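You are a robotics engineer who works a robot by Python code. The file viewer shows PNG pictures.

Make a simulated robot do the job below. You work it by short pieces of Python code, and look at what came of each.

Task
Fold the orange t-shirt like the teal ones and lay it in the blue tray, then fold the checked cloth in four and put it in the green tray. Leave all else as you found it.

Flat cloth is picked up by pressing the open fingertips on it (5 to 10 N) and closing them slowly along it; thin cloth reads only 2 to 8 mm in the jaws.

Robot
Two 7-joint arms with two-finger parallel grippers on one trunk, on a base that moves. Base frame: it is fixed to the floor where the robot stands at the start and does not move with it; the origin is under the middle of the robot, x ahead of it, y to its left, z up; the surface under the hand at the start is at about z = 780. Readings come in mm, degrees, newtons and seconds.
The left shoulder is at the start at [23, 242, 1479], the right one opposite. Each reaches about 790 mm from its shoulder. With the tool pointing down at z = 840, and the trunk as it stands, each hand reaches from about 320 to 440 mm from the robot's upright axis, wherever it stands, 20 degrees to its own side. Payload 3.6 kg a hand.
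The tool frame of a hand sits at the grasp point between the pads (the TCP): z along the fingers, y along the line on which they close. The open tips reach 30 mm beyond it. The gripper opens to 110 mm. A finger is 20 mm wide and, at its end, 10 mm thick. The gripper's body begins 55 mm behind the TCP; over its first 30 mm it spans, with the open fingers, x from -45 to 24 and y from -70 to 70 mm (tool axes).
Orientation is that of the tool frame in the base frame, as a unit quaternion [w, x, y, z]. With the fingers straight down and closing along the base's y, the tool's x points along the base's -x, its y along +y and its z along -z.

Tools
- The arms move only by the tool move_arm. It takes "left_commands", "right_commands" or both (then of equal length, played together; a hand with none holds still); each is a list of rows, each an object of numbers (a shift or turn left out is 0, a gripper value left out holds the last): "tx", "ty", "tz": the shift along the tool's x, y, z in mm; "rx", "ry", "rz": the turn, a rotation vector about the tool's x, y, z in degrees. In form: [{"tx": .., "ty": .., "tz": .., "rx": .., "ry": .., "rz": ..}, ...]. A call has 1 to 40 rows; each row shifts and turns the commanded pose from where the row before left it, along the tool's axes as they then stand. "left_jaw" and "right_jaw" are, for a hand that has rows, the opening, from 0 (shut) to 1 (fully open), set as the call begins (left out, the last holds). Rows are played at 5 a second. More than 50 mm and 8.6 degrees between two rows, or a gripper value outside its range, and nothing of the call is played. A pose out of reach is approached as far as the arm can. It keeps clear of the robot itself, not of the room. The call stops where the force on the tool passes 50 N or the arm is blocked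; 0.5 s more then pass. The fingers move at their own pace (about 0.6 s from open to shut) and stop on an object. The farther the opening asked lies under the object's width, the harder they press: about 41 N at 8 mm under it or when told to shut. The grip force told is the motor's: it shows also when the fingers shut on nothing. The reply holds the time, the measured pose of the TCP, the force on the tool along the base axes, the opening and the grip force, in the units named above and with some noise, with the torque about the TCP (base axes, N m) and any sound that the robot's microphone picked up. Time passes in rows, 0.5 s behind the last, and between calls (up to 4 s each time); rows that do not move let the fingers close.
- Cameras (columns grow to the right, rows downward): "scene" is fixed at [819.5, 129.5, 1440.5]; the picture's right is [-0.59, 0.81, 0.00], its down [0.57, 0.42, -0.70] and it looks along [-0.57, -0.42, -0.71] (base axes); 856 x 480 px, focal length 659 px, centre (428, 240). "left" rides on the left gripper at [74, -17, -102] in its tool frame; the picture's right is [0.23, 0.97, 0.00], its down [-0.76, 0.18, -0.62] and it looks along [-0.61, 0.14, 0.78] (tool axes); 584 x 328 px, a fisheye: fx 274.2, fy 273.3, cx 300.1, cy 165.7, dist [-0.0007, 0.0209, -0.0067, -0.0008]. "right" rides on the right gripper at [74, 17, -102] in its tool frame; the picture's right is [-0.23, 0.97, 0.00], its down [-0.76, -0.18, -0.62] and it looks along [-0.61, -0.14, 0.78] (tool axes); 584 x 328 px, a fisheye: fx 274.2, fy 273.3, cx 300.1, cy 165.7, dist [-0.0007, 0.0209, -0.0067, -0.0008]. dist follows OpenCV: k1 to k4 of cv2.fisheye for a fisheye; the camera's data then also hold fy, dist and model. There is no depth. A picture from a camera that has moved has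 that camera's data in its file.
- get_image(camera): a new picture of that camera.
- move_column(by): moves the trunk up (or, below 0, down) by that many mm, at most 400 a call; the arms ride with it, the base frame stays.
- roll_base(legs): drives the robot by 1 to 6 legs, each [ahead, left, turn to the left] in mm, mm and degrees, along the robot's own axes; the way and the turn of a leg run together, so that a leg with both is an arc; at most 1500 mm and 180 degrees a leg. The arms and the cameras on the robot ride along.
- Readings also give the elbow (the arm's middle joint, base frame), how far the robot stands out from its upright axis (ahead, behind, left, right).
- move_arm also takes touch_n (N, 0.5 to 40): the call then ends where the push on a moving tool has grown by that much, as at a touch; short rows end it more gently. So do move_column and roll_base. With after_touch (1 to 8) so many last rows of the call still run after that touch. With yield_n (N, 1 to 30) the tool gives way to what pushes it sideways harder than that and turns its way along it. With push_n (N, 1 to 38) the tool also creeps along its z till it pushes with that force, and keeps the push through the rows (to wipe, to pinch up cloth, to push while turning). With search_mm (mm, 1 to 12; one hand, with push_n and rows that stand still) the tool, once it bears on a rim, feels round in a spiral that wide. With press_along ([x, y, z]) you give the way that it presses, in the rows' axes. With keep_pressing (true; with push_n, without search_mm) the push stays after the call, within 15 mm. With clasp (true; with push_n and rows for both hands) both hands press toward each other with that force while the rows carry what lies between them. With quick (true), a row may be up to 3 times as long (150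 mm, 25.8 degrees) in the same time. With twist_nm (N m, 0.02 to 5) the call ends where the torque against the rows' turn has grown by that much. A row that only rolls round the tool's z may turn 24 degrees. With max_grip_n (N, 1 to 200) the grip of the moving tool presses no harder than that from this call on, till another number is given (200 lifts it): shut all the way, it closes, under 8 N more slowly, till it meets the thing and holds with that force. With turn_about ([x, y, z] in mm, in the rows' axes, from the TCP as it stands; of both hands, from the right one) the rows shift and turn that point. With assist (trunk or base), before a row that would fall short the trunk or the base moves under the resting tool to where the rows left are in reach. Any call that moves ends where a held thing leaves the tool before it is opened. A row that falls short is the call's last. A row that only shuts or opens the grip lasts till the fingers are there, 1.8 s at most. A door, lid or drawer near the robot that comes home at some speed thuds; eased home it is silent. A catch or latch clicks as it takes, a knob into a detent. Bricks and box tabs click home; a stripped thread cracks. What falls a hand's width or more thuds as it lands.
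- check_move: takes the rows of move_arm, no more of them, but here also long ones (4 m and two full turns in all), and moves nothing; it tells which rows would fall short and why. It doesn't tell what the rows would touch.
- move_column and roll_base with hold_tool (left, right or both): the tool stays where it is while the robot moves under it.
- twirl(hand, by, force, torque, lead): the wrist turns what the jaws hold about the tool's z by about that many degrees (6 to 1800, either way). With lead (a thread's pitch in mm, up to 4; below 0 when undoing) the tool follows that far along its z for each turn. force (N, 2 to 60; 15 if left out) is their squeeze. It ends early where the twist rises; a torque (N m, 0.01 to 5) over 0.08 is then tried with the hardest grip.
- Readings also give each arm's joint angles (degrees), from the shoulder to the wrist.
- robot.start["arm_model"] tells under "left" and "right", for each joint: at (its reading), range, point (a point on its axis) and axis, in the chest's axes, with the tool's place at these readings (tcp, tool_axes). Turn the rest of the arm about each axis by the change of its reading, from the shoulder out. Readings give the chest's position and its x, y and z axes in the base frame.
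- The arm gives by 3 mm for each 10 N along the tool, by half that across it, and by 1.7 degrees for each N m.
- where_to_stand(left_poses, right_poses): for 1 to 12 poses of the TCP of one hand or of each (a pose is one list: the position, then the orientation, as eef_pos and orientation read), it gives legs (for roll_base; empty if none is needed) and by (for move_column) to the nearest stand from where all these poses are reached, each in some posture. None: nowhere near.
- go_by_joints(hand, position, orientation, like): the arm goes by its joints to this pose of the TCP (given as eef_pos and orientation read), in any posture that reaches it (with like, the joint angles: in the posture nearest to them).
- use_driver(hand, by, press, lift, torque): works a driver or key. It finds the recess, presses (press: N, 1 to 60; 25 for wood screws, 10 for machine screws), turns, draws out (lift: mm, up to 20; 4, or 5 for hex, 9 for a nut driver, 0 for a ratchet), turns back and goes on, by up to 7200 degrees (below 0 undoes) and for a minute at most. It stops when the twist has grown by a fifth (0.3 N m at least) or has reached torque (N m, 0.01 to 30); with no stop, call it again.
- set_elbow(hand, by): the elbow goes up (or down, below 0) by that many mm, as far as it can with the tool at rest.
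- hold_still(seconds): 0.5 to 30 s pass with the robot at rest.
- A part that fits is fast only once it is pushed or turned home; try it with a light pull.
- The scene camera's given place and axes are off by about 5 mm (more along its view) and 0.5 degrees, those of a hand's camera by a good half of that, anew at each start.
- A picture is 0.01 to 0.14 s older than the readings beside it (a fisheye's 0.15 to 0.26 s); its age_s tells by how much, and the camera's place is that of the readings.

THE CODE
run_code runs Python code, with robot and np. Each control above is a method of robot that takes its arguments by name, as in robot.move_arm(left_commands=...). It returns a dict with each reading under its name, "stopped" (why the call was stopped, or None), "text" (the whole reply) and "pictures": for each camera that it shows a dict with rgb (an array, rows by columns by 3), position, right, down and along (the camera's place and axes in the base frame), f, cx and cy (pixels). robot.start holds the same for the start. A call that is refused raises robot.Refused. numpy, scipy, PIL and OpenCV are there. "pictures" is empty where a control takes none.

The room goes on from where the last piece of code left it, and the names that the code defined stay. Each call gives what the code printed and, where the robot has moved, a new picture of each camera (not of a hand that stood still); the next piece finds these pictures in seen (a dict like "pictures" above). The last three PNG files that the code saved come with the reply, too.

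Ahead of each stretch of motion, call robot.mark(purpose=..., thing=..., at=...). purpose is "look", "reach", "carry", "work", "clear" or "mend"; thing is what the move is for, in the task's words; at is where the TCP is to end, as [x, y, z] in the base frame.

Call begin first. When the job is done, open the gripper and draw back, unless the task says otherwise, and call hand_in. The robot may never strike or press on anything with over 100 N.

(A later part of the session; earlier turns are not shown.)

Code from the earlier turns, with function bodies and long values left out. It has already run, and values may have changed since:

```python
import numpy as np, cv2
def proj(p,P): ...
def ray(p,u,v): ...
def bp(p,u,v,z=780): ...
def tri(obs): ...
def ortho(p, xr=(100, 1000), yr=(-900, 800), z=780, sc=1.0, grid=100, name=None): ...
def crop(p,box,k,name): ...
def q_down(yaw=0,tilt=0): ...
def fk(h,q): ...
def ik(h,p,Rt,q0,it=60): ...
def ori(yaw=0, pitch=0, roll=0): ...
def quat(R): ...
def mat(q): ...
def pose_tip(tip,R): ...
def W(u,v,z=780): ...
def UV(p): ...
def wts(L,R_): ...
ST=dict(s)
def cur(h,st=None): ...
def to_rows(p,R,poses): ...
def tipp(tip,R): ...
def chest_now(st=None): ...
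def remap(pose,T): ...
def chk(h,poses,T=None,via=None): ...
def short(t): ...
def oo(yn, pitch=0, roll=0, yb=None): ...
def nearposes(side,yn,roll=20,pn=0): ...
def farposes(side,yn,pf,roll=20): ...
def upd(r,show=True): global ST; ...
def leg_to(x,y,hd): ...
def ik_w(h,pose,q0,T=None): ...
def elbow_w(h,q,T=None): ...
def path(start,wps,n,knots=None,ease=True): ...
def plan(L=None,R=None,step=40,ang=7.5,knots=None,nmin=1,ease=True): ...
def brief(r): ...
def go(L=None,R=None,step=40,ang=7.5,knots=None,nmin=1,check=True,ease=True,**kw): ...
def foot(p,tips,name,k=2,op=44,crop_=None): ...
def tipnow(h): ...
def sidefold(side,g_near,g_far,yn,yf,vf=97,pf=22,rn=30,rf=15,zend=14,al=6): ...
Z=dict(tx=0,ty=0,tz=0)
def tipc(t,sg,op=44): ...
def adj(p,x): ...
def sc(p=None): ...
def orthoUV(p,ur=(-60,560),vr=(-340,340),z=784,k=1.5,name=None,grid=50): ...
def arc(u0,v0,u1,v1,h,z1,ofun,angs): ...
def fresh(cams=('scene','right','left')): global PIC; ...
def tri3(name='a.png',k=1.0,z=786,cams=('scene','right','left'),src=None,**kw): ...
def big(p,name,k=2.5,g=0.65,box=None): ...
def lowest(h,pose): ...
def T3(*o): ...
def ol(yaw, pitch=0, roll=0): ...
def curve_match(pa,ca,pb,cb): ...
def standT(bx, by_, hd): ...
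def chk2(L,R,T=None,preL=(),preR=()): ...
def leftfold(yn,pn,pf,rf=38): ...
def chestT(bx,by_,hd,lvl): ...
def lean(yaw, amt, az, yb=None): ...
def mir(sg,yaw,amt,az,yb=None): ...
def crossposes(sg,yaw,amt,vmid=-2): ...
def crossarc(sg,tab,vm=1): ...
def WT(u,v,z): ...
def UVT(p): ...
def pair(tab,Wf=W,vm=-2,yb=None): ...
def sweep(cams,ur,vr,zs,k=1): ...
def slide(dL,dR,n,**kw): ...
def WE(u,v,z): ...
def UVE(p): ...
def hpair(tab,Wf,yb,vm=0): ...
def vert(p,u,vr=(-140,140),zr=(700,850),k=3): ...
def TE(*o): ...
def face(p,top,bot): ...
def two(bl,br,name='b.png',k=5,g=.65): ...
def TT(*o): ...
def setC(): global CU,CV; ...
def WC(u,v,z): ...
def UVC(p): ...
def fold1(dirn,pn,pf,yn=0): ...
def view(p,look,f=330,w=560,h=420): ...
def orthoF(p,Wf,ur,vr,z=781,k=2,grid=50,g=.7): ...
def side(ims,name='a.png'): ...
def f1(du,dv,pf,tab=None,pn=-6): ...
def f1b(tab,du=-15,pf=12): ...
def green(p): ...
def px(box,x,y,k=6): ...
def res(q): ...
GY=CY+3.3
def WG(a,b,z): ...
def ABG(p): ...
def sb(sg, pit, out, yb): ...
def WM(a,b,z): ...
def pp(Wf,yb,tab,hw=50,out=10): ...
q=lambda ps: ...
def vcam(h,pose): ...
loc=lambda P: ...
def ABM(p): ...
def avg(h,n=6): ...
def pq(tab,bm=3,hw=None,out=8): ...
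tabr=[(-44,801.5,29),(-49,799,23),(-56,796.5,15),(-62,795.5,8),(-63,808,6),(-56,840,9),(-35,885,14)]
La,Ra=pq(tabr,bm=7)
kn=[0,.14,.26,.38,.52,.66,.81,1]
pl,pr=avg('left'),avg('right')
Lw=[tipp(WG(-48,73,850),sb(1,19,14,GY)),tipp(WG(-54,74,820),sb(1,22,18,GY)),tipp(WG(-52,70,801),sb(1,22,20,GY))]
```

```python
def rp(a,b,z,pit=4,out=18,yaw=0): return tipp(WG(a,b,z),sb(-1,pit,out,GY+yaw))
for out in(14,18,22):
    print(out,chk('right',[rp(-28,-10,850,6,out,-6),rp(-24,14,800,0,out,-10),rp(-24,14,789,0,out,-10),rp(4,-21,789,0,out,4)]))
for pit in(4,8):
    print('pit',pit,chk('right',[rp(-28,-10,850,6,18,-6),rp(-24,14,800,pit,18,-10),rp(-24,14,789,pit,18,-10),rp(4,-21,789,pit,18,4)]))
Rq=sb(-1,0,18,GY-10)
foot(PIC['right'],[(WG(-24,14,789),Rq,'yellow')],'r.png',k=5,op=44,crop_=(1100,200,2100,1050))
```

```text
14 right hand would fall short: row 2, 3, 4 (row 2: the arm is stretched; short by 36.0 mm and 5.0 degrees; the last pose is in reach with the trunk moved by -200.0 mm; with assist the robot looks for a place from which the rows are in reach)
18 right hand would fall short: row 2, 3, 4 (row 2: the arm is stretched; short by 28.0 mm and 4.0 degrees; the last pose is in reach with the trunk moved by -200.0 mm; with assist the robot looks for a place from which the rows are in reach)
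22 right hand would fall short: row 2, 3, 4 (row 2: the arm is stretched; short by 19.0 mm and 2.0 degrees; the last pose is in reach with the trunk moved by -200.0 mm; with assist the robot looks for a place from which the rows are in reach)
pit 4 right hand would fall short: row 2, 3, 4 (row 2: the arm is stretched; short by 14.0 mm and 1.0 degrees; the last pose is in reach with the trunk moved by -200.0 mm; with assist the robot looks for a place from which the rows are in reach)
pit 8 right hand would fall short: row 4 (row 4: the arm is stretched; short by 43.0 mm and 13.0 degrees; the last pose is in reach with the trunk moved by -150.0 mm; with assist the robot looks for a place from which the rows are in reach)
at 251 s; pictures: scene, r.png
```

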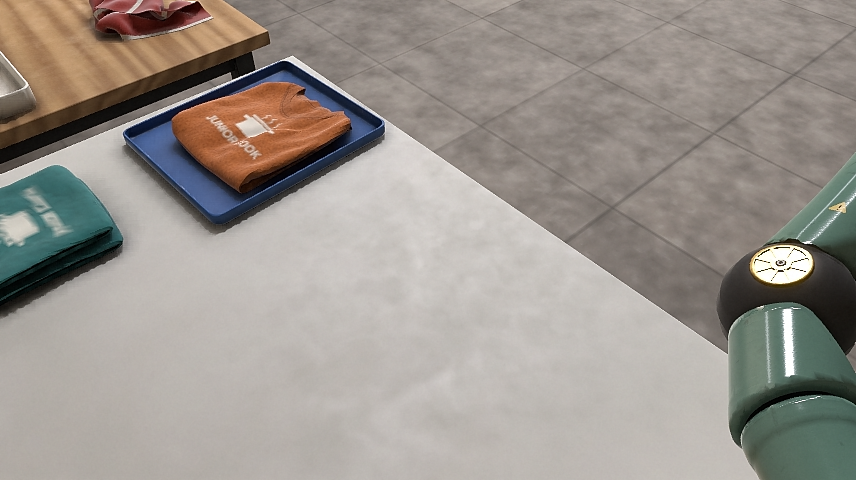

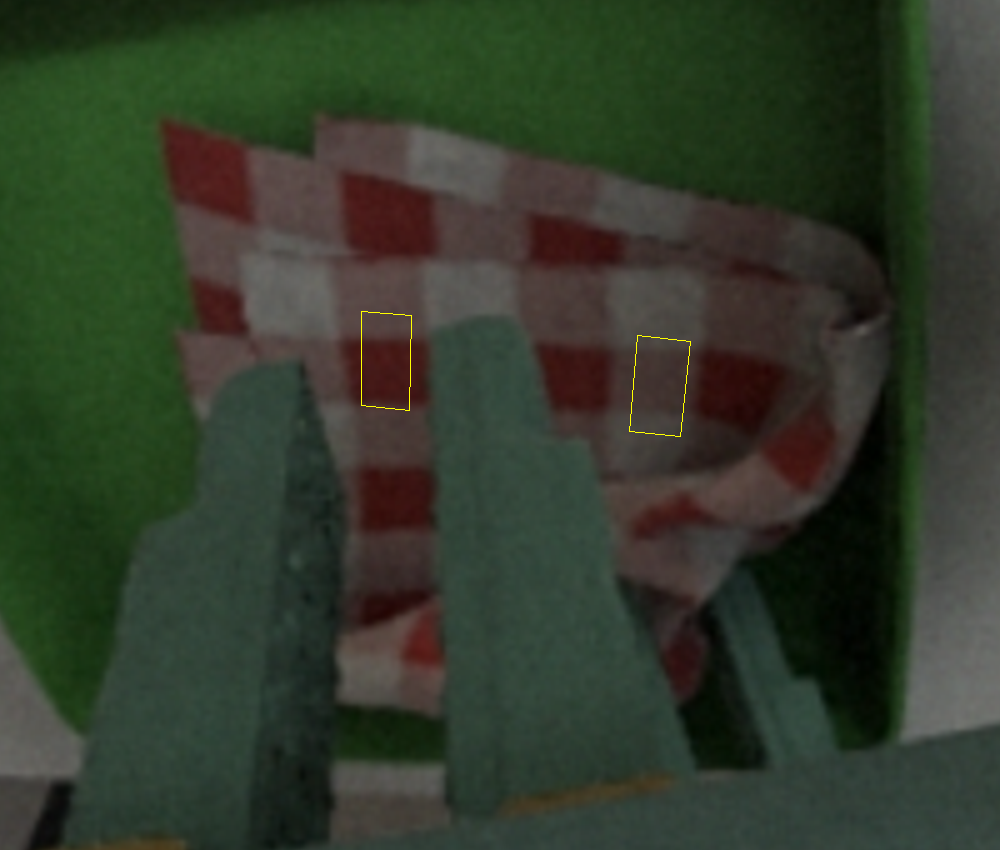

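```python
for pit,out in[(14,10),(17,10),(20,10),(17,14)]:
    print(pit,out,chk('right',[rp(-22,-8,850,pit,out,-4),rp(-12,12,802,pit,out,-6),rp(-12,12,791,pit,out,-6),rp(23,-26,791,pit,out,4)]))
```

```text
14 10 right hand would fall short: row 3, 4 (row 3: the arm is stretched; short by 11.0 mm and 0.0 degrees; the last pose is in reach with the trunk moved by -150.0 mm; with assist the robot looks for a place from which the rows are in reach)
17 10 right hand would fall short: row 4 (row 4: the arm is stretched; short by 36.0 mm and 7.0 degrees; the last pose is in reach with the trunk moved by -150.0 mm; with assist the robot looks for a place from which the rows are in reach)
20 10 right hand would fall short: row 4 (row 4: the arm is stretched; short by 12.0 mm and 2.0 degrees; the last pose is in reach with the trunk moved by -100.0 mm; with assist the robot looks for a place from which the rows are in reach)
17 14 right hand would fall short: row 4 (row 4: the arm is stretched; short by 25.0 mm and 5.0 degrees; the last pose is in reach with the trunk moved by -100.0 mm; with assist the robot looks for a place from which the rows are in reach)
at 251 s; pictures: scene
```

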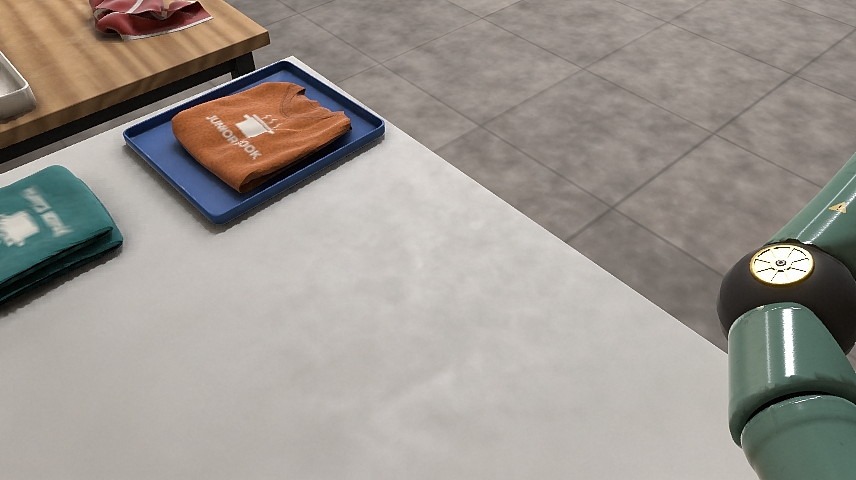

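```python
W_=[rp(-32,-6,845,20,11,-4),rp(-32,15,803,22,11,-6)]
print(chk('right',W_+[rp(-28,15,792,22,11,-6),rp(7,-21,792,22,11,4)]))
robot.mark(purpose='mend',thing='checked cloth',at=[float(x) for x in rp(7,-21,792,22,11,4)[0]])
r=go(None,W_,step=24)
r=upd(robot.move_arm(right_commands=[Z]*5,push_n=3),False);brief(r);print(ABG(tipnow('right')[0]),tipnow('right')[0][2])
fresh(('right','left'));big(PIC['left'],'l.png',k=2.2);big(PIC['right'],'r.png',k=2.2)
```

```text
every row is in reach
6 rows
{'time': 253.2, 'stopped': None, 'left_eef_pos': [740.8, 454.2, 827.3], 'left_ft_force': [-1.0, 0.0, 0.2], 'left_opening': 13.0, 'left_joint angles': [66.7, 19.8, -61.2, 71.1, 78.4, -75.6, -32.6], 'left_elbow': [492.9, 744.0, 995.0], 'right_eef_pos': [745.4, 382.1, 830.3], 'right_ft_force': [-0.7, 0.0, -1.1], 'right_opening': 12.6, 'right_joint angles': [76.2, 0.2, -73.3, 52.1, 70.0, -78.3, -9.9], 'right_elbow': [426.9, 210.1, 1030.9]}
{"right joints allow a turn about the tool's z of": [190.0, -160.0]}
{'time': 254.7, 'stopped': None, 'left_eef_pos': [740.9, 454.2, 827.2], 'left_ft_force': [-0.7, 0.2, 0.5], 'left_opening': 13.0, 'left_joint angles': [66.7, 19.8, -61.2, 71.1, 78.4, -75.6, -32.6], 'left_elbow': [492.9, 744.0, 995.0], 'right_eef_pos': [748.1, 382.7, 824.4], 'right_ft_force': [-1.2, 0.3, -1.0], 'right_opening': 12.6, 'right_joint angles': [76.0, -0.8, -73.3, 49.7, 69.6, -76.8, -11.5], 'right_elbow': [426.9, 214.8, 1030.0]}
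{'left_mean force': [-0.81, 0.07, 0.57], 'right_mean force': [-0.54, 0.01, -1.17], "right joints allow a turn about the tool's z of": [210.0, -160.0]}
[-28.95450948  15.94963053] 797.1230744285391
at 255 s; pictures: scene, right, l.png, r.png
```

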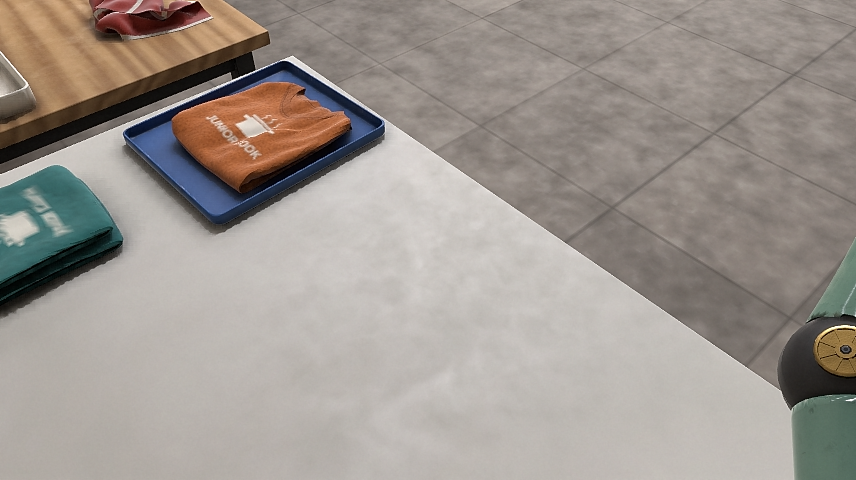

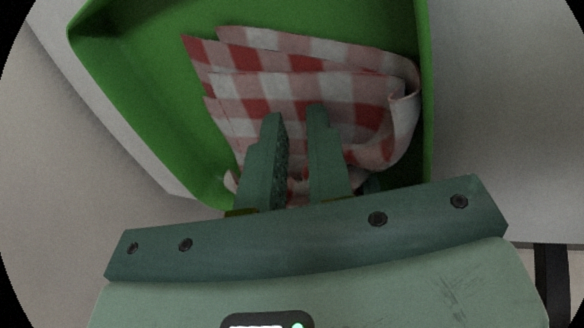

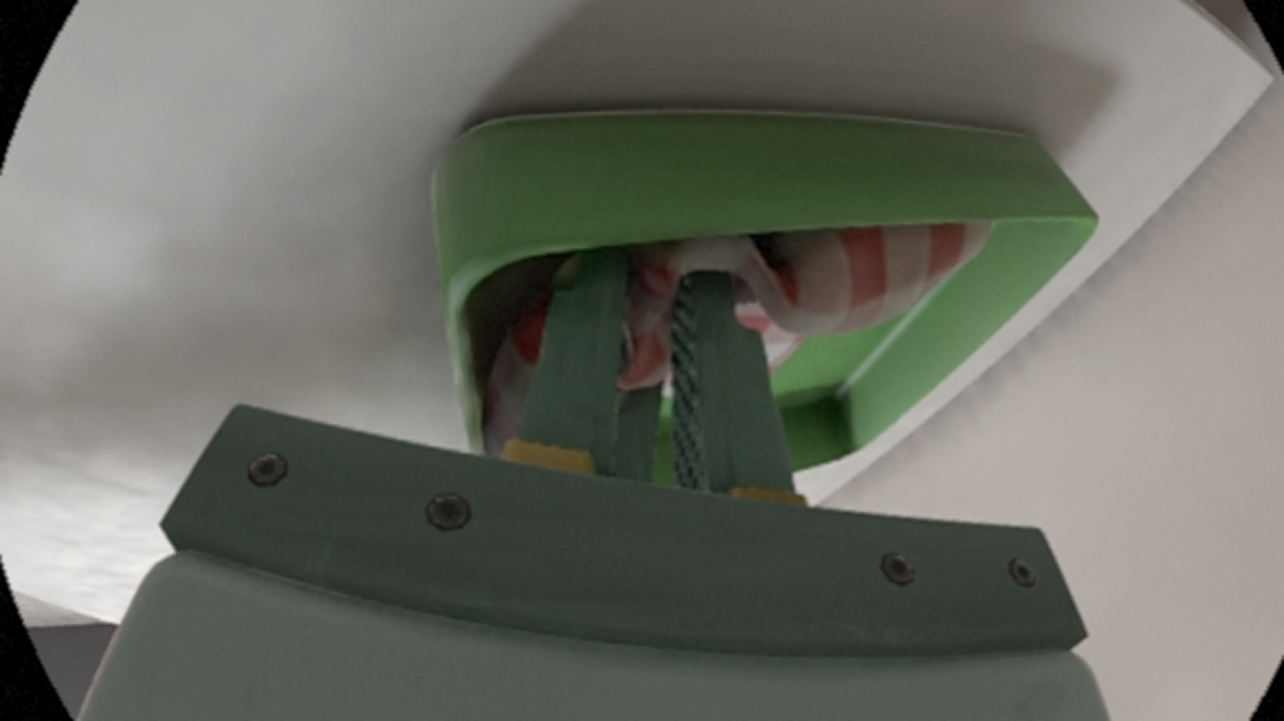

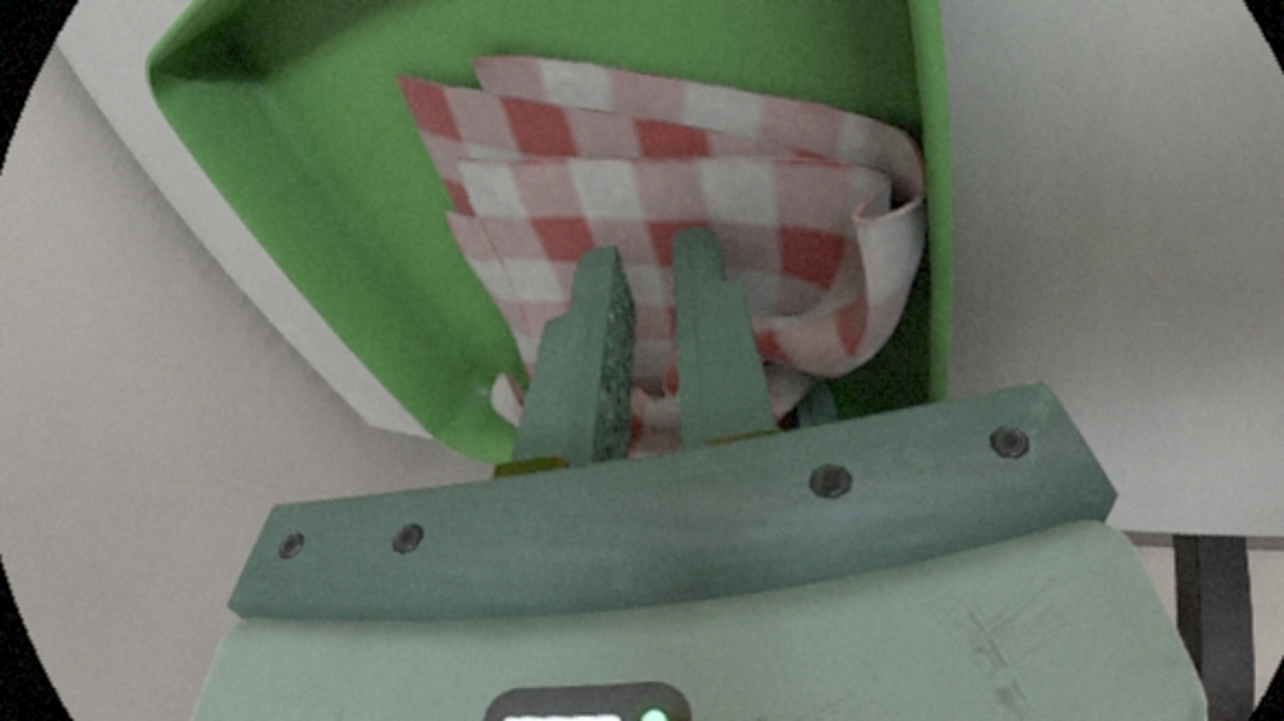

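```python
r=upd(robot.move_arm(right_commands=[Z]*5,push_n=4),False);brief(r);t=tipnow('right')[0];print(ABG(t),t[2])
if r['right_ft_force'][2]>1.2:
    r=go(None,[rp(7,-21,t[2],22,11,4)],step=7,push_n=3.5);t=tipnow('right')[0];print(ABG(t),t[2])
fresh(('right','left'));big(PIC['left'],'l.png',k=2.2);big(PIC['right'],'r.png',k=2.2)
side([orthoF(PIC['left'],WG,(-120,130),(-130,130),z=789,k=2.6,grid=20),orthoF(PIC['right'],WG,(-120,130),(-130,130),z=789,k=2.6,grid=20)],'a.png')
```

```text
{'time': 255.9, 'stopped': None, 'left_eef_pos': [740.5, 454.3, 827.3], 'left_ft_force': [-0.4, 0.1, 0.4], 'left_opening': 13.0, 'left_joint angles': [66.7, 19.8, -61.2, 71.1, 78.3, -75.6, -32.7], 'left_elbow': [492.9, 744.0, 995.0], 'right_eef_pos': [749.0, 382.7, 823.0], 'right_ft_force': [-1.3, 0.2, 2.7], 'right_opening': 12.4, 'right_joint angles': [76.0, -1.2, -73.3, 48.7, 69.5, -76.4, -12.1], 'right_elbow': [427.0, 216.9, 1030.2]}
{'left_mean force': [-0.71, 0.09, 0.46], 'right_mean force': [-1.2, 0.12, 2.05], "right joints allow a turn about the tool's z of": [210.0, -160.0]}
[-28.02795915  16.07986738] 795.7335501340917
10 rows
{'time': 258.3, 'stopped': None, 'left_eef_pos': [740.9, 454.1, 827.1], 'left_ft_force': [-0.7, -0.2, 0.0], 'left_opening': 12.8, 'left_joint angles': [66.7, 19.8, -61.2, 71.1, 78.4, -75.6, -32.7], 'left_elbow': [492.9, 744.0, 995.0], 'right_eef_pos': [775.5, 337.2, 823.1], 'right_ft_force': [-0.5, 1.2, 1.2], 'right_opening': 12.4, 'right_joint angles': [77.8, -1.3, -68.4, 36.1, 76.4, -70.4, -39.2], 'right_elbow': [432.0, 216.1, 1041.8]}
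{"right joints allow a turn about the tool's z of": [210.0, -130.0]}
[  6.16003618 -20.9776546 ] 795.7322799273385
at 259 s; pictures: scene, right, l.png, r.png, a.png
```

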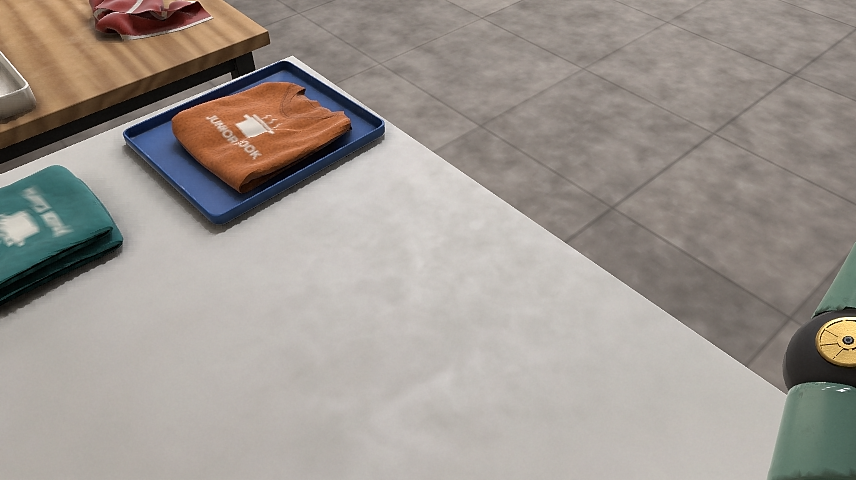

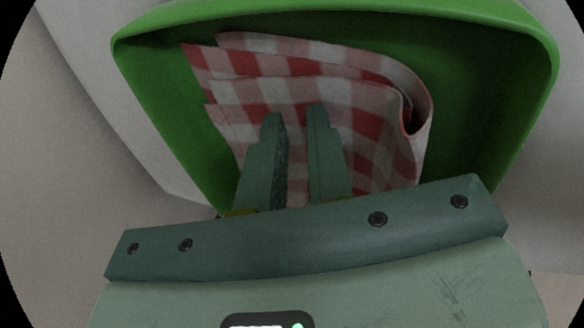

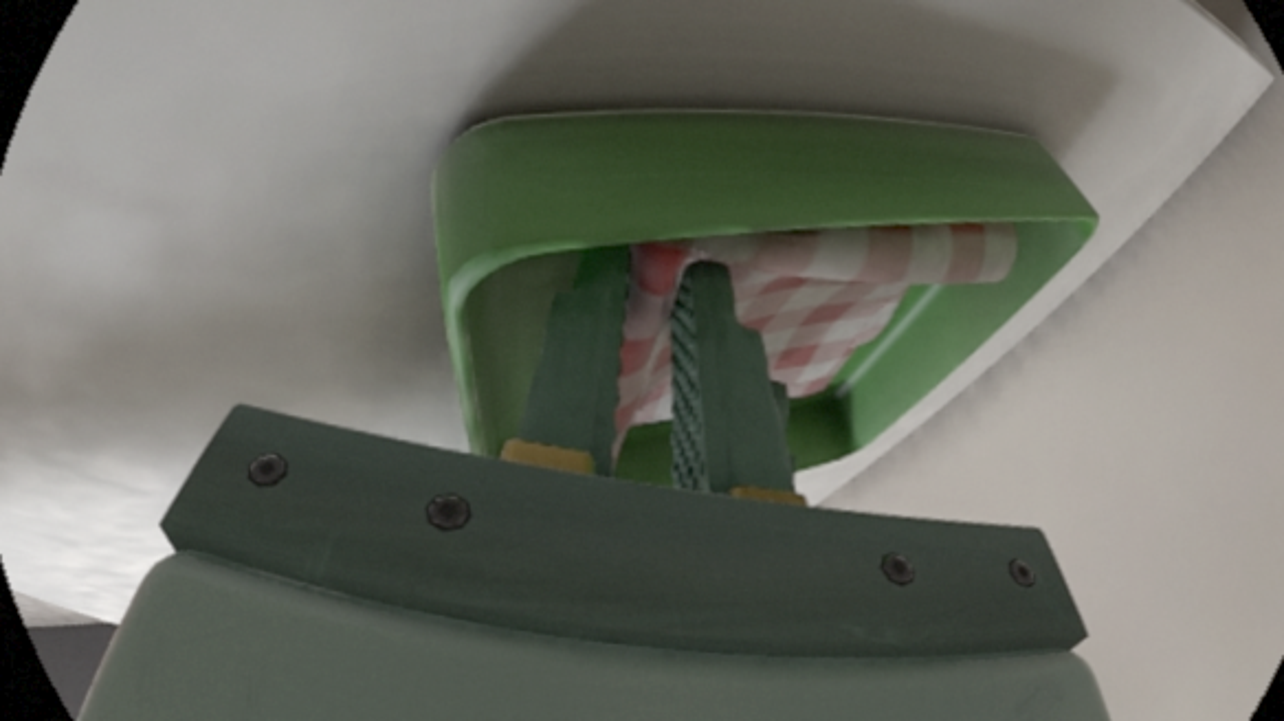

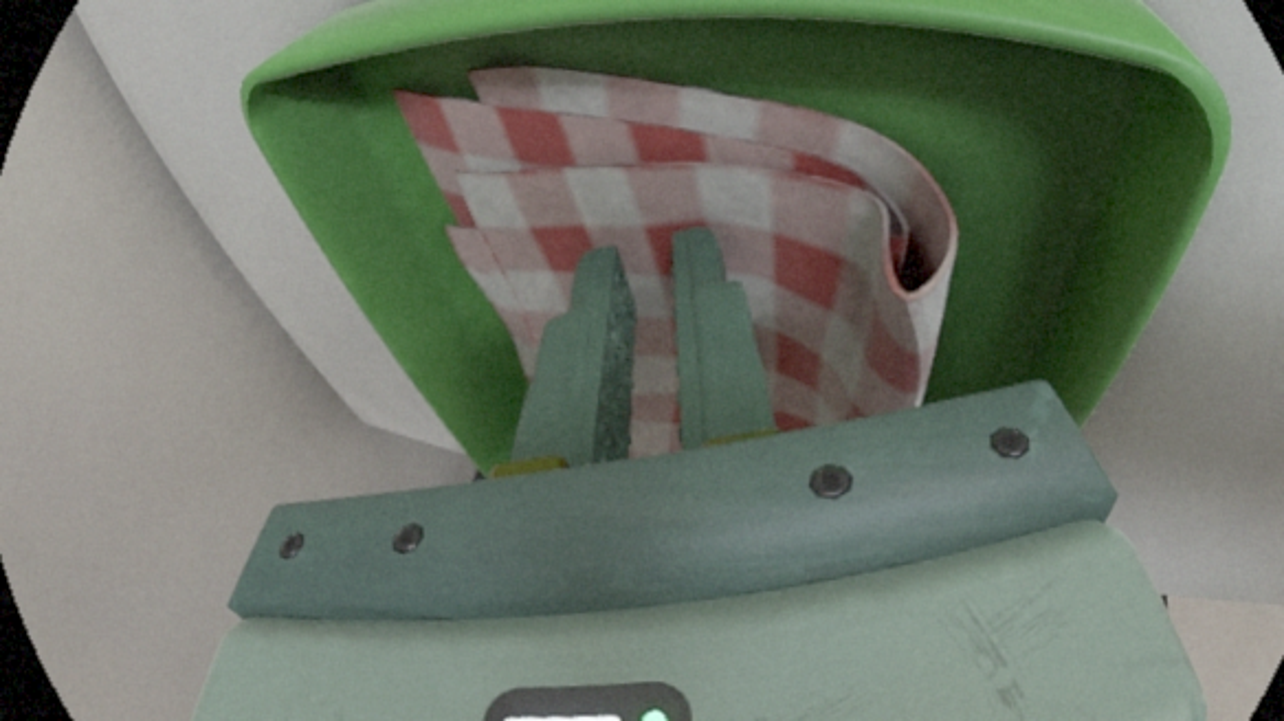

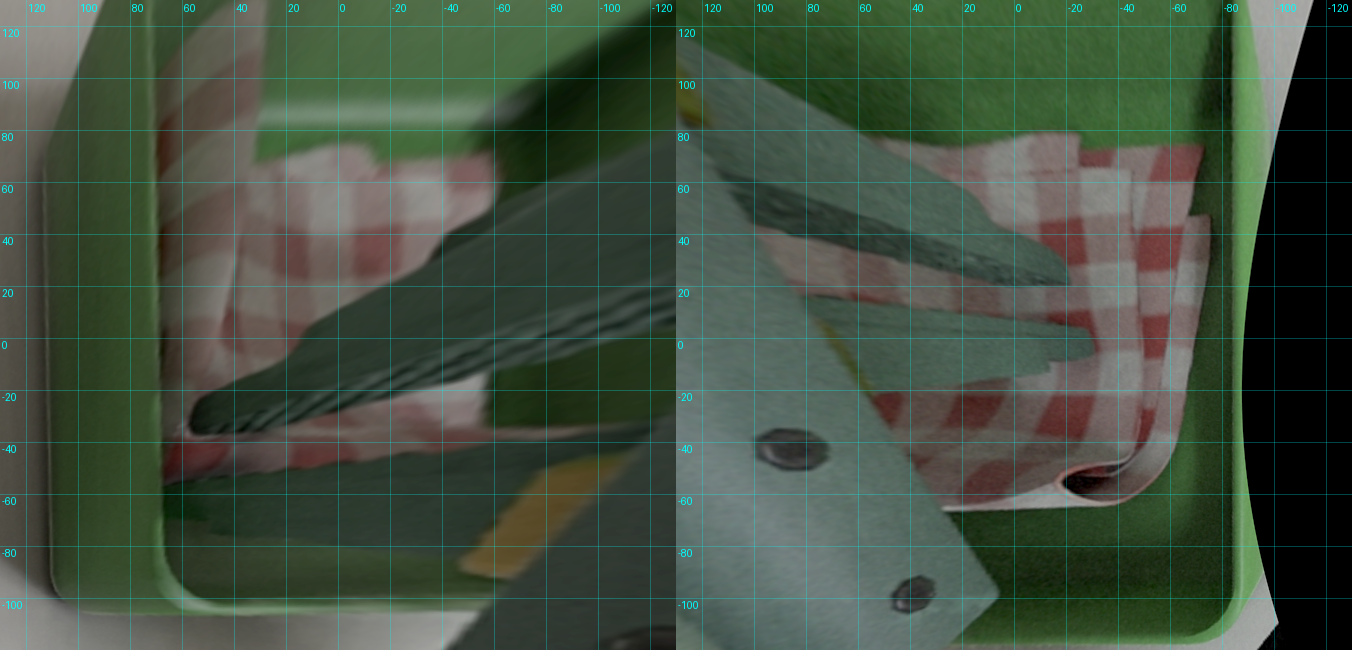

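```python
def lp(a,b,z,pit=12,out=12,yaw=0): return tipp(WG(a,b,z),sb(1,pit,out,GY+yaw))
Lw=[lp(-53,70,804,20,19),lp(-54,72,822,17,17),lp(-48,70,858,14,13)]
robot.mark(purpose='mend',thing='checked cloth',at=[float(x) for x in Lw[-1][0]])
r=go(Lw,None,step=18,knots=[0,.3,.62,1],nmin=6,ease=False,left_jaw=30/110)
fresh(('right','left'));big(PIC['left'],'l.png',k=2.2);big(PIC['right'],'r.png',k=2.2)
side([orthoF(PIC['left'],WG,(-120,130),(-130,130),z=789,k=2.6,grid=20),orthoF(PIC['right'],WG,(-120,130),(-130,130),z=789,k=2.6,grid=20)],'a.png')
```

```text
7 rows
{'time': 260.4, 'stopped': None, 'left_eef_pos': [746.9, 450.5, 886.3], 'left_ft_force': [-0.3, 0.1, 0.0], 'left_opening': 29.8, 'left_joint angles': [76.9, 15.2, -62.6, 65.3, 90.1, -94.1, -22.8], 'left_elbow': [516.9, 715.0, 1039.9], 'right_eef_pos': [775.8, 337.4, 823.1], 'right_ft_force': [-0.9, -0.1, 1.2], 'right_opening': 12.4, 'right_joint angles': [77.9, -1.4, -68.4, 35.8, 76.3, -70.3, -39.3], 'right_elbow': [431.8, 216.9, 1041.9]}
{"left joints allow a turn about the tool's z of": [150.0, -190.0]}
at 260 s; pictures: scene, left, l.png, r.png, a.png
```

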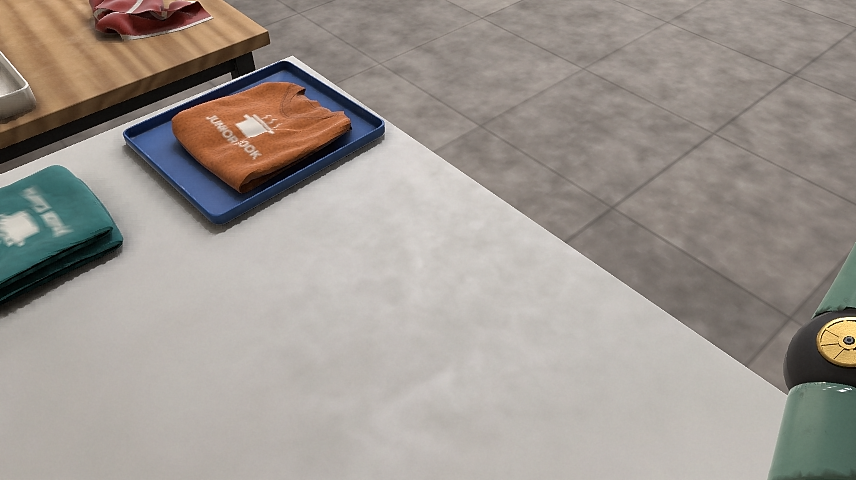

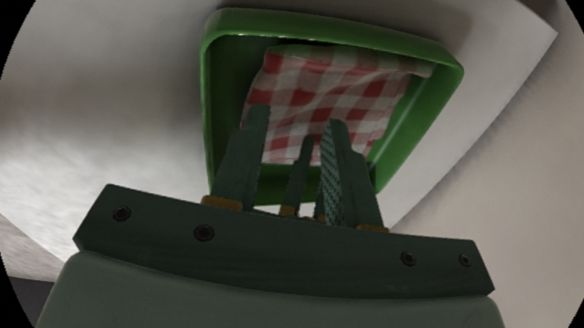

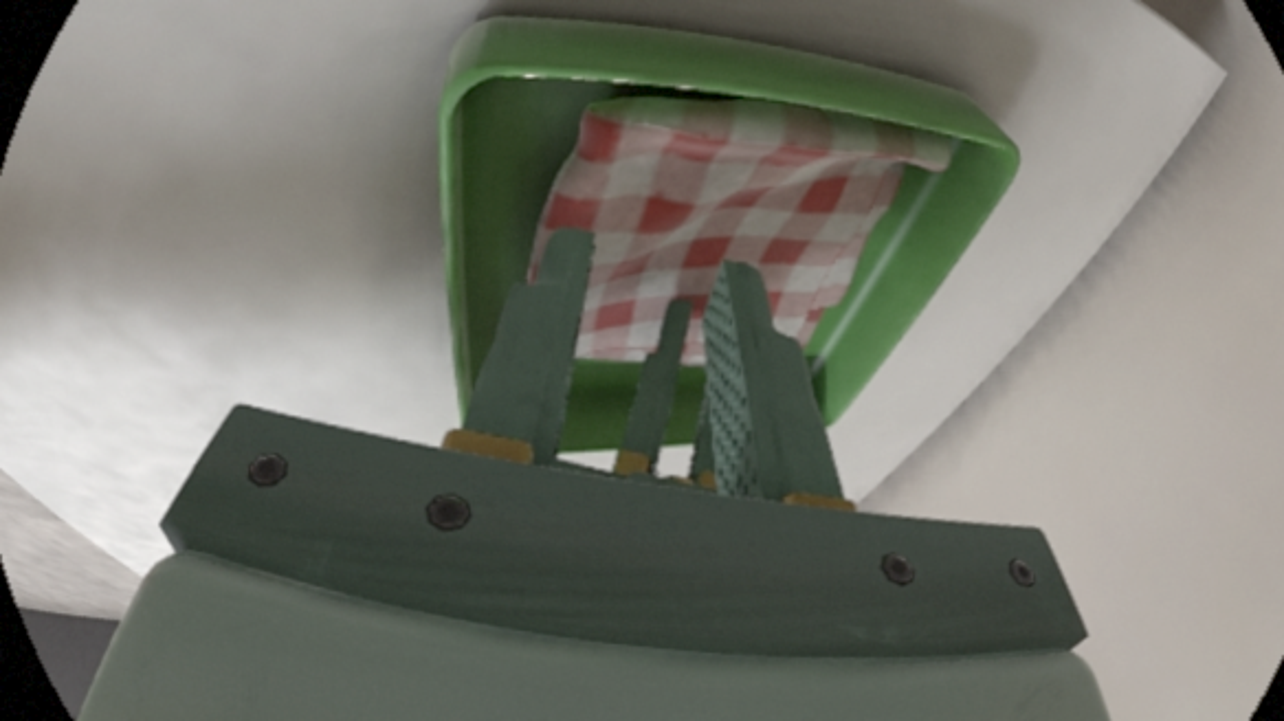

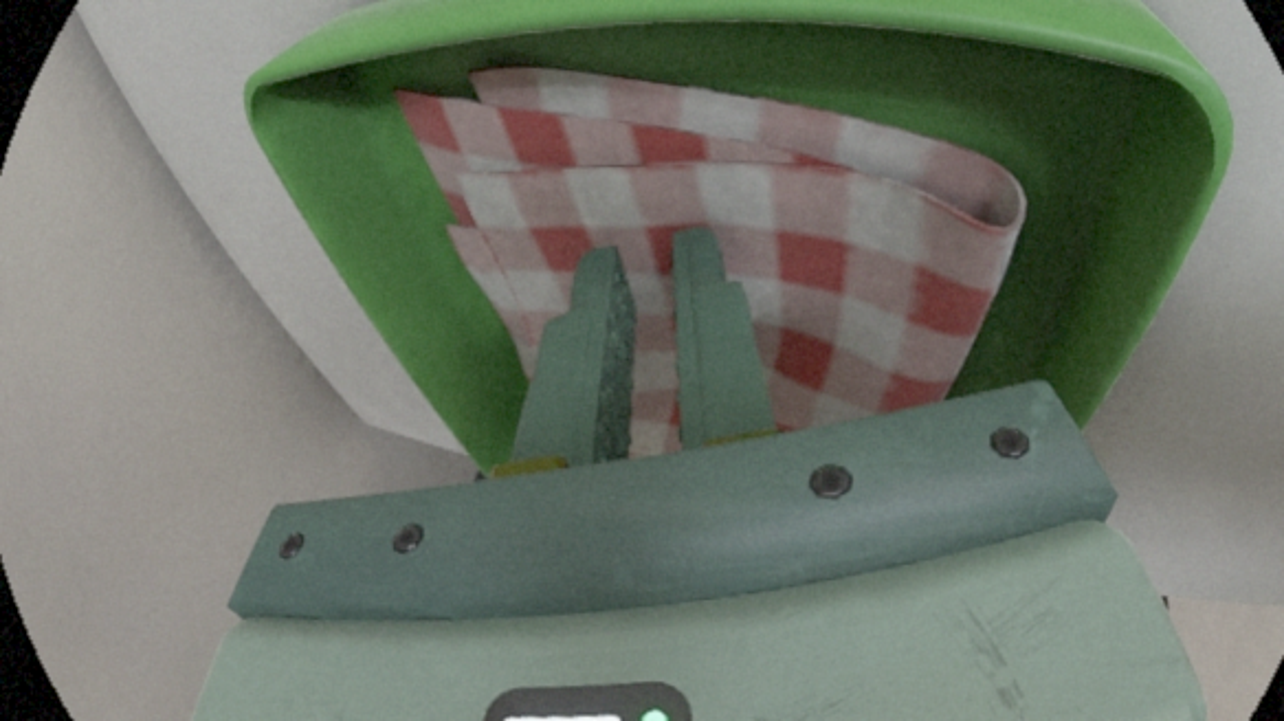

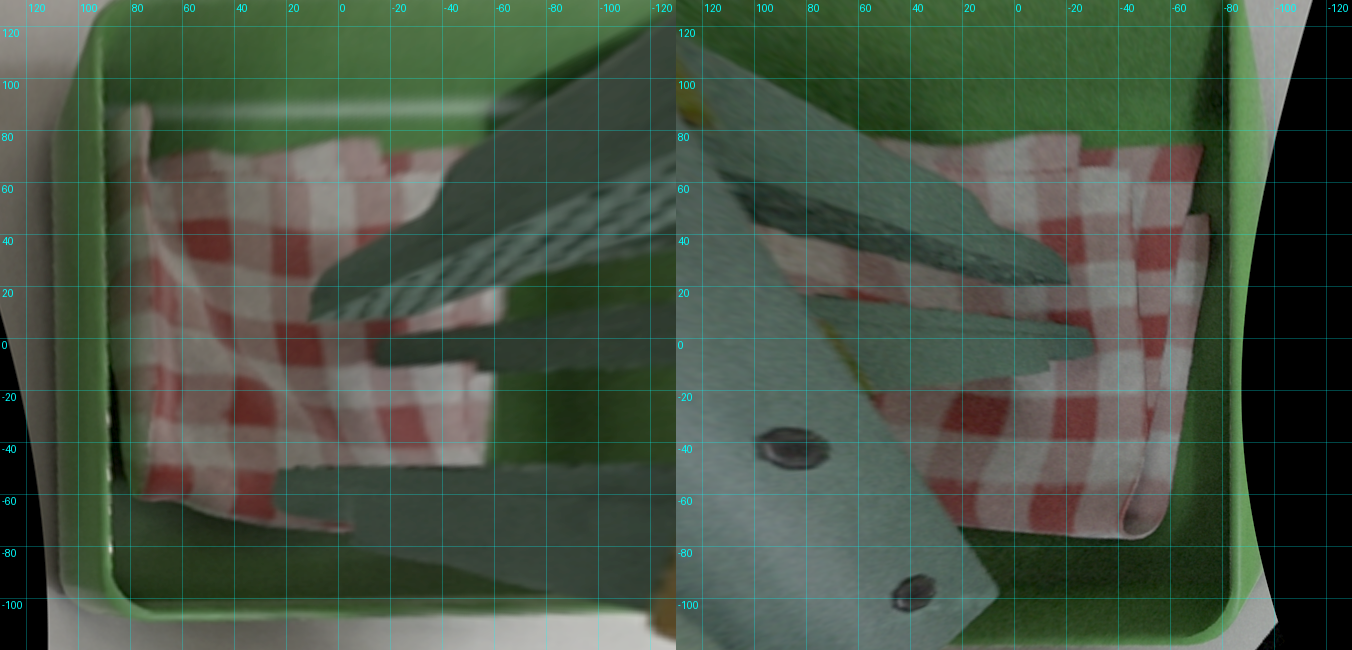

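```python
t=tipnow('right')[0]
robot.mark(purpose='mend',thing='checked cloth',at=[float(x) for x in rp(5,-28,t[2],22,11,4)[0]])
r=go(None,[rp(5,-28,t[2],22,11,4)],nmin=3,push_n=3.5)
Rw=[rp(3,-29,815,22,11,4),rp(-15,-70,885,22,11,2)]
robot.mark(purpose='clear',thing='checked cloth',at=[float(x) for x in Rw[-1][0]])
r=go(None,Rw,step=24)
fresh(('right','left'));pl,pr=avg('left',4),avg('right',4);big(pl,'l.png',k=2.2);big(pr,'r.png',k=2.2)
for p in(pl,pr):p['rgb']=p['rgb'].astype(np.uint8)
side([orthoF(pl,WG,(-120,130),(-130,130),z=789,k=2.8,grid=20),orthoF(pr,WG,(-120,130),(-130,130),z=789,k=2.8,grid=20)],'a.png')
```

```text
3 rows
{'time': 261.3, 'stopped': None, 'left_eef_pos': [746.7, 450.7, 886.3], 'left_ft_force': [-0.3, 0.1, -0.1], 'left_opening': 29.8, 'left_joint angles': [76.8, 15.3, -62.6, 65.4, 90.0, -94.0, -22.8], 'left_elbow': [516.0, 715.1, 1039.7], 'right_eef_pos': [773.8, 331.8, 822.8], 'right_ft_force': [0.0, 1.4, 4.6], 'right_opening': 12.4, 'right_joint angles': [77.1, 0.7, -68.4, 39.1, 76.0, -70.3, -38.5], 'right_elbow': [430.0, 205.1, 1037.9]}
{"right joints allow a turn about the tool's z of": [210.0, -130.0]}
6 rows
{'time': 263.0, 'stopped': None, 'left_eef_pos': [747.0, 450.4, 886.0], 'left_ft_force': [-0.4, 0.0, -0.2], 'left_opening': 29.8, 'left_joint angles': [76.8, 15.3, -62.6, 65.4, 90.1, -94.1, -22.8], 'left_elbow': [516.9, 715.1, 1040.0], 'right_eef_pos': [744.4, 291.7, 909.8], 'right_ft_force': [-0.1, -0.1, -1.0], 'right_opening': 12.6, 'right_joint angles': [80.0, 15.2, -65.5, 65.8, 83.4, -88.8, -21.4], 'right_elbow': [416.9, 127.0, 1055.0]}
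{"right joints allow a turn about the tool's z of": [190.0, -150.0]}
at 263 s; pictures: scene, right, l.png, r.png, a.png
```

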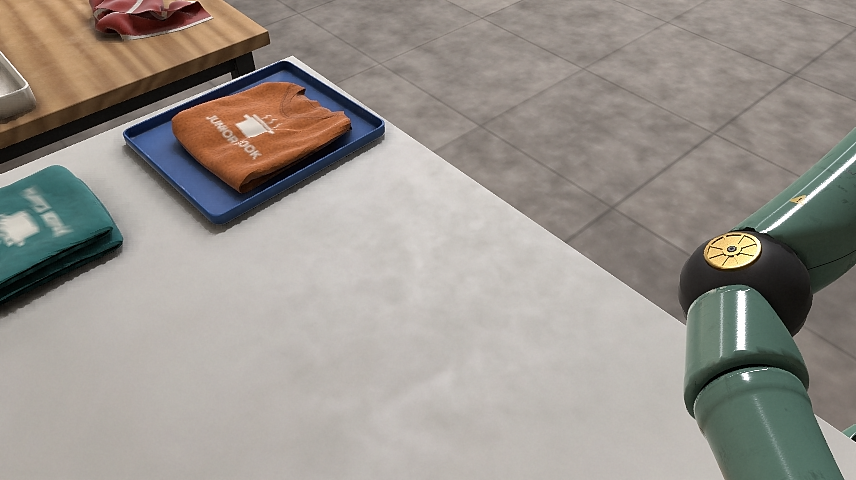

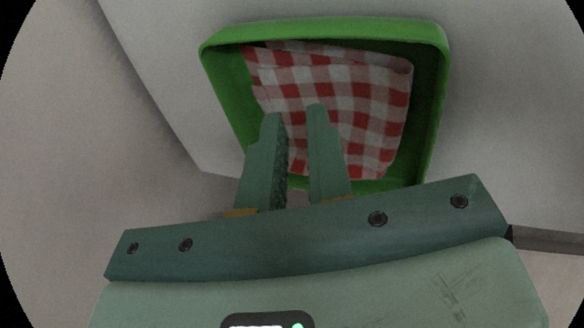

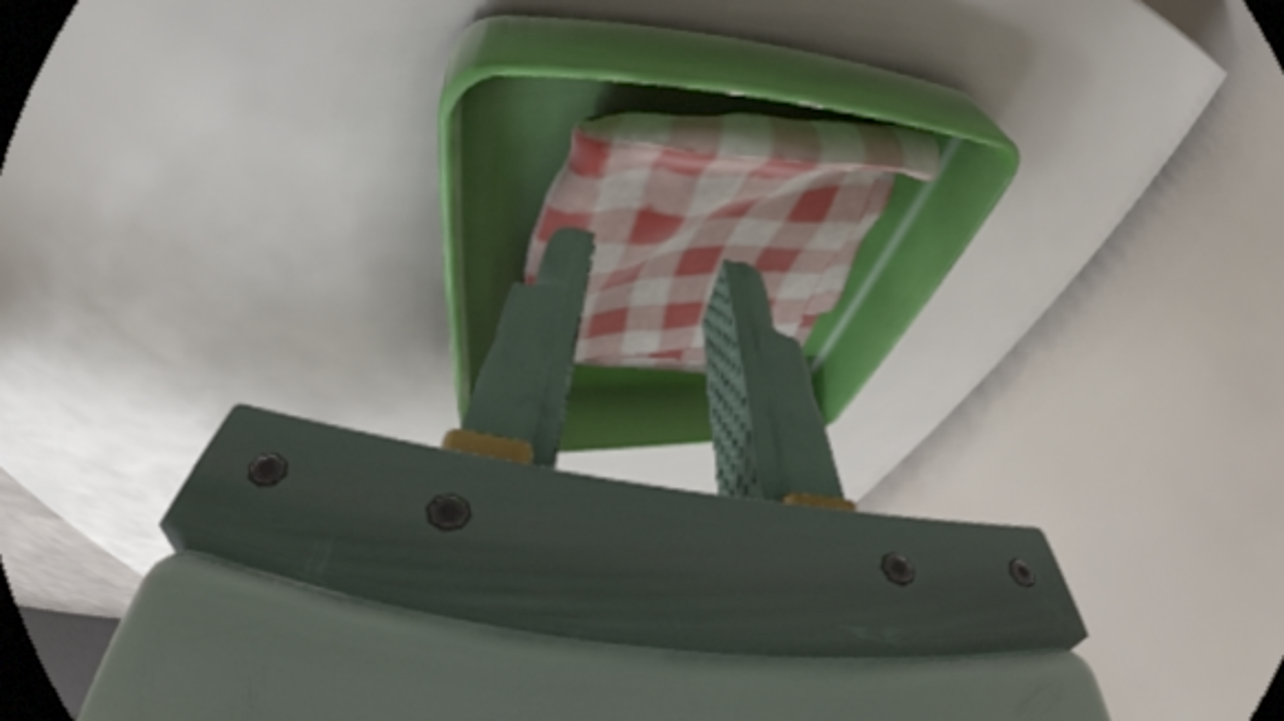

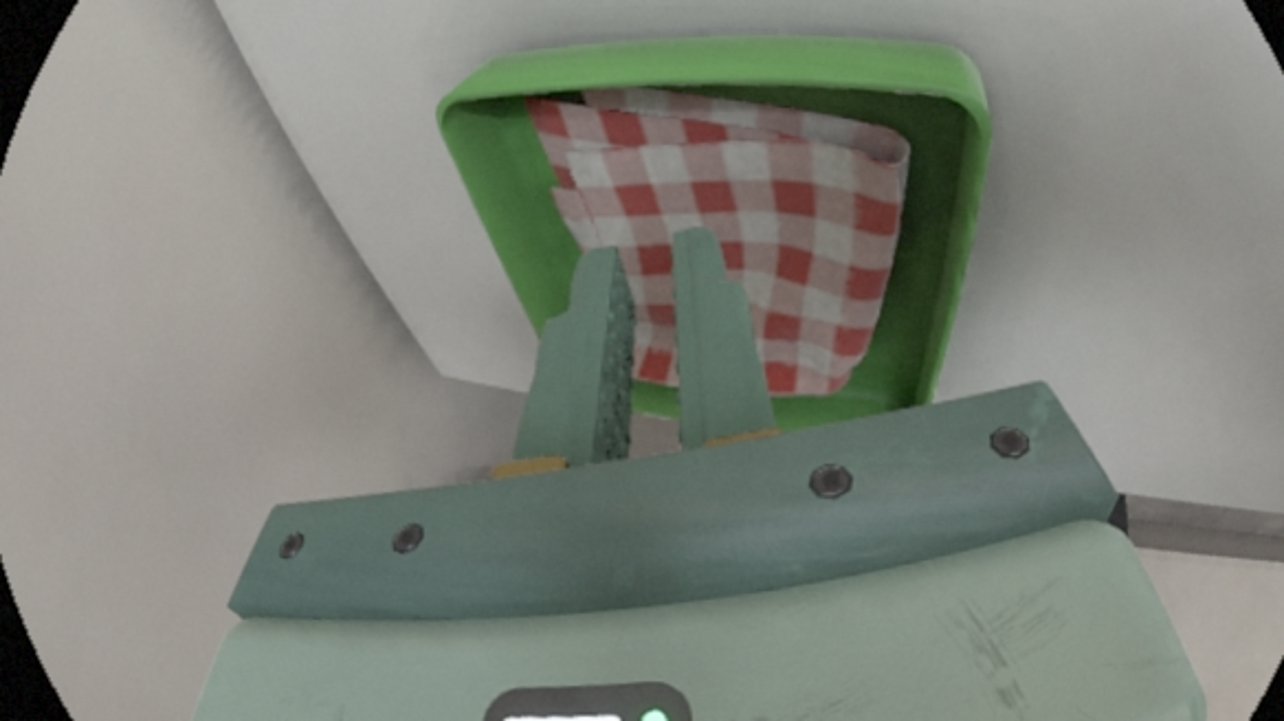

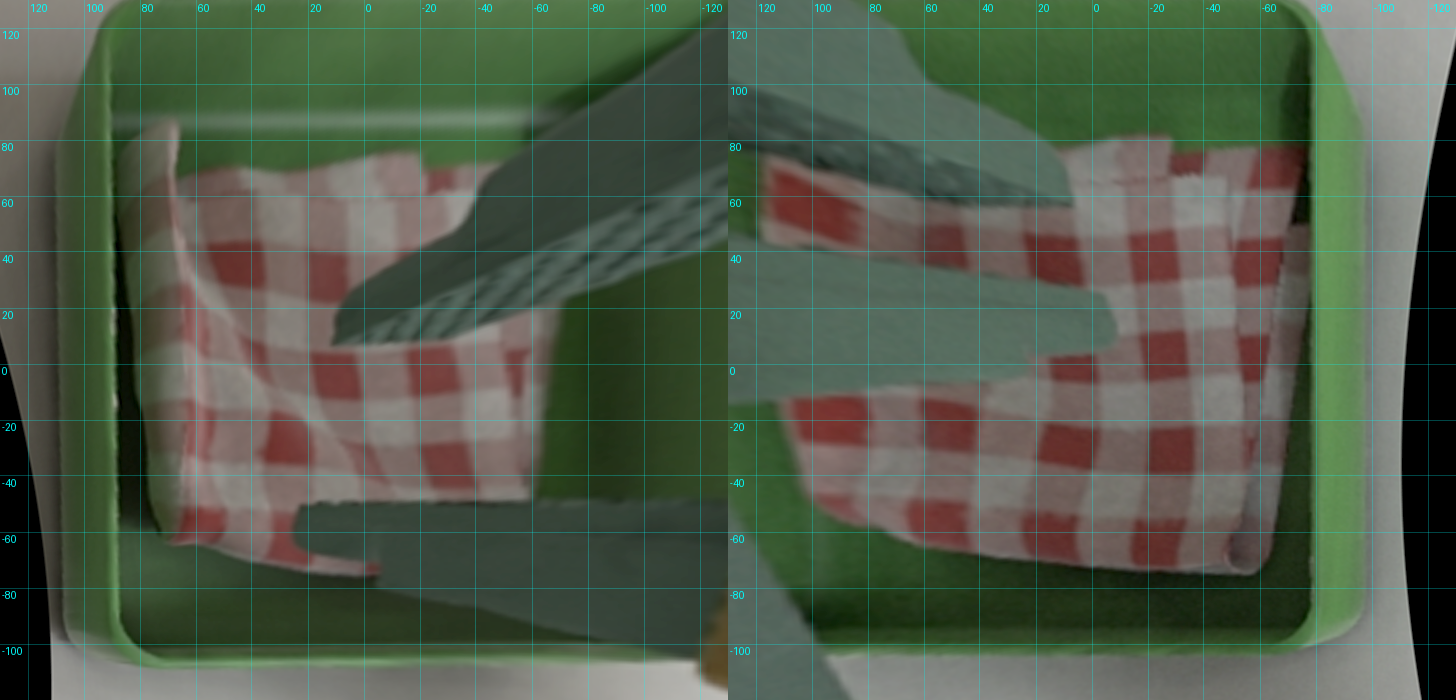

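```python
def l0(a,b,z,pit=32,roll=8,yaw=0): return tipp(WG(a,b,z),ori(GY+yaw,pit,roll))
Rw=[rp(-25,-100,900,22,11,2)]
mid=tipp(WG(-10,74,870),oo(-45,26,-3,GY))
for pit in(26,30,34,38):
  for roll in(0,8):
    Ls=[mid,l0(35,77,845,pit,roll),l0(45,77,802,pit,roll),l0(45,52,806,pit,roll,-8),l0(45,72,803,pit,roll,-4)]
    print(pit,roll,chk2(Ls,Rw*5),round(lowest('left',Ls[2])))
```

```text
26 0 l r3 the arm is stretched 9.0 860
26 8 l r3 the arm is stretched 27.0 857
30 0 OK 851
30 8 OK 848
34 0 OK 842
34 8 OK 839
38 0 OK 832
38 8 OK 830
at 263 s; pictures: scene
```

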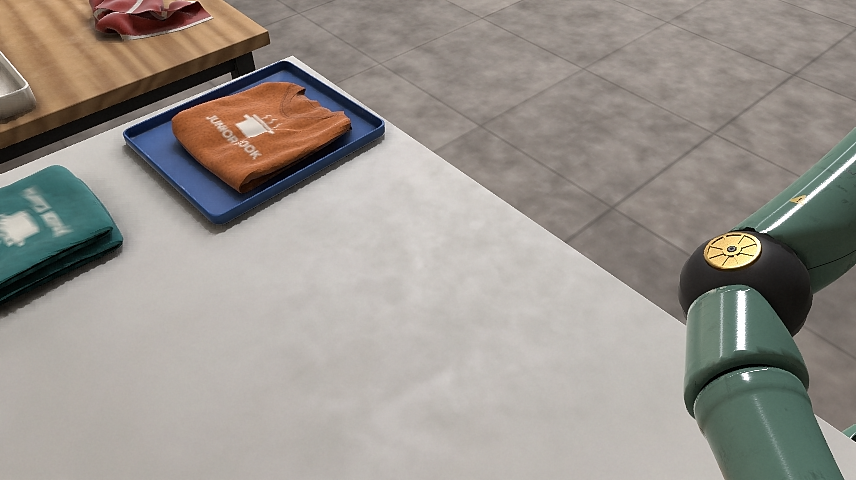

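```python
Ls=[mid,l0(34,77,842,31,6)]
robot.mark(purpose='mend',thing='checked cloth',at=[float(x) for x in l0(45,77,802,31,6)[0]])
r=go(Ls,Rw,step=24,ang=8.3,left_jaw=20/110,right_jaw=1)
fresh(('right','left'));pl,pr=avg('left',4),avg('right',4);big(pl,'l.png',k=2.2);big(pr,'r.png',k=2.2)
for p in(pl,pr):p['rgb']=p['rgb'].astype(np.uint8)
side([orthoF(pl,WG,(-120,130),(-130,130),z=812,k=2.8,grid=20),orthoF(pr,WG,(-120,130),(-130,130),z=812,k=2.8,grid=20)],'a.png')
print(ABG(tipnow('left')[0]),tipnow('left')[0][2],ABG(pl['position']),pl['position'][2])
```

```text
14 rows
{'time': 266.3, 'stopped': None, 'left_eef_pos': [819.4, 431.0, 868.3], 'left_ft_force': [-1.0, 0.0, -0.5], 'left_opening': 20.0, 'left_joint angles': [78.3, -0.5, -63.1, 42.3, 55.6, -81.9, 61.6], 'left_elbow': [508.0, 629.9, 1046.0], 'right_eef_pos': [728.5, 267.2, 926.8], 'right_ft_force': [-0.4, 0.1, -1.0], 'right_opening': 109.6, 'right_joint angles': [80.1, 20.9, -64.7, 73.3, 86.1, -92.3, -18.8], 'right_elbow': [406.1, 97.9, 1057.9]}
{"left joints allow a turn about the tool's z of": [240.0, -120.0], "right joints allow a turn about the tool's z of": [190.0, -150.0]}
[34.39481426 76.31127447] 842.6469037316928 [-96.1100706   50.36763762] 916.4
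at 266 s; pictures: scene, right, left, l.png, r.png, a.png
```

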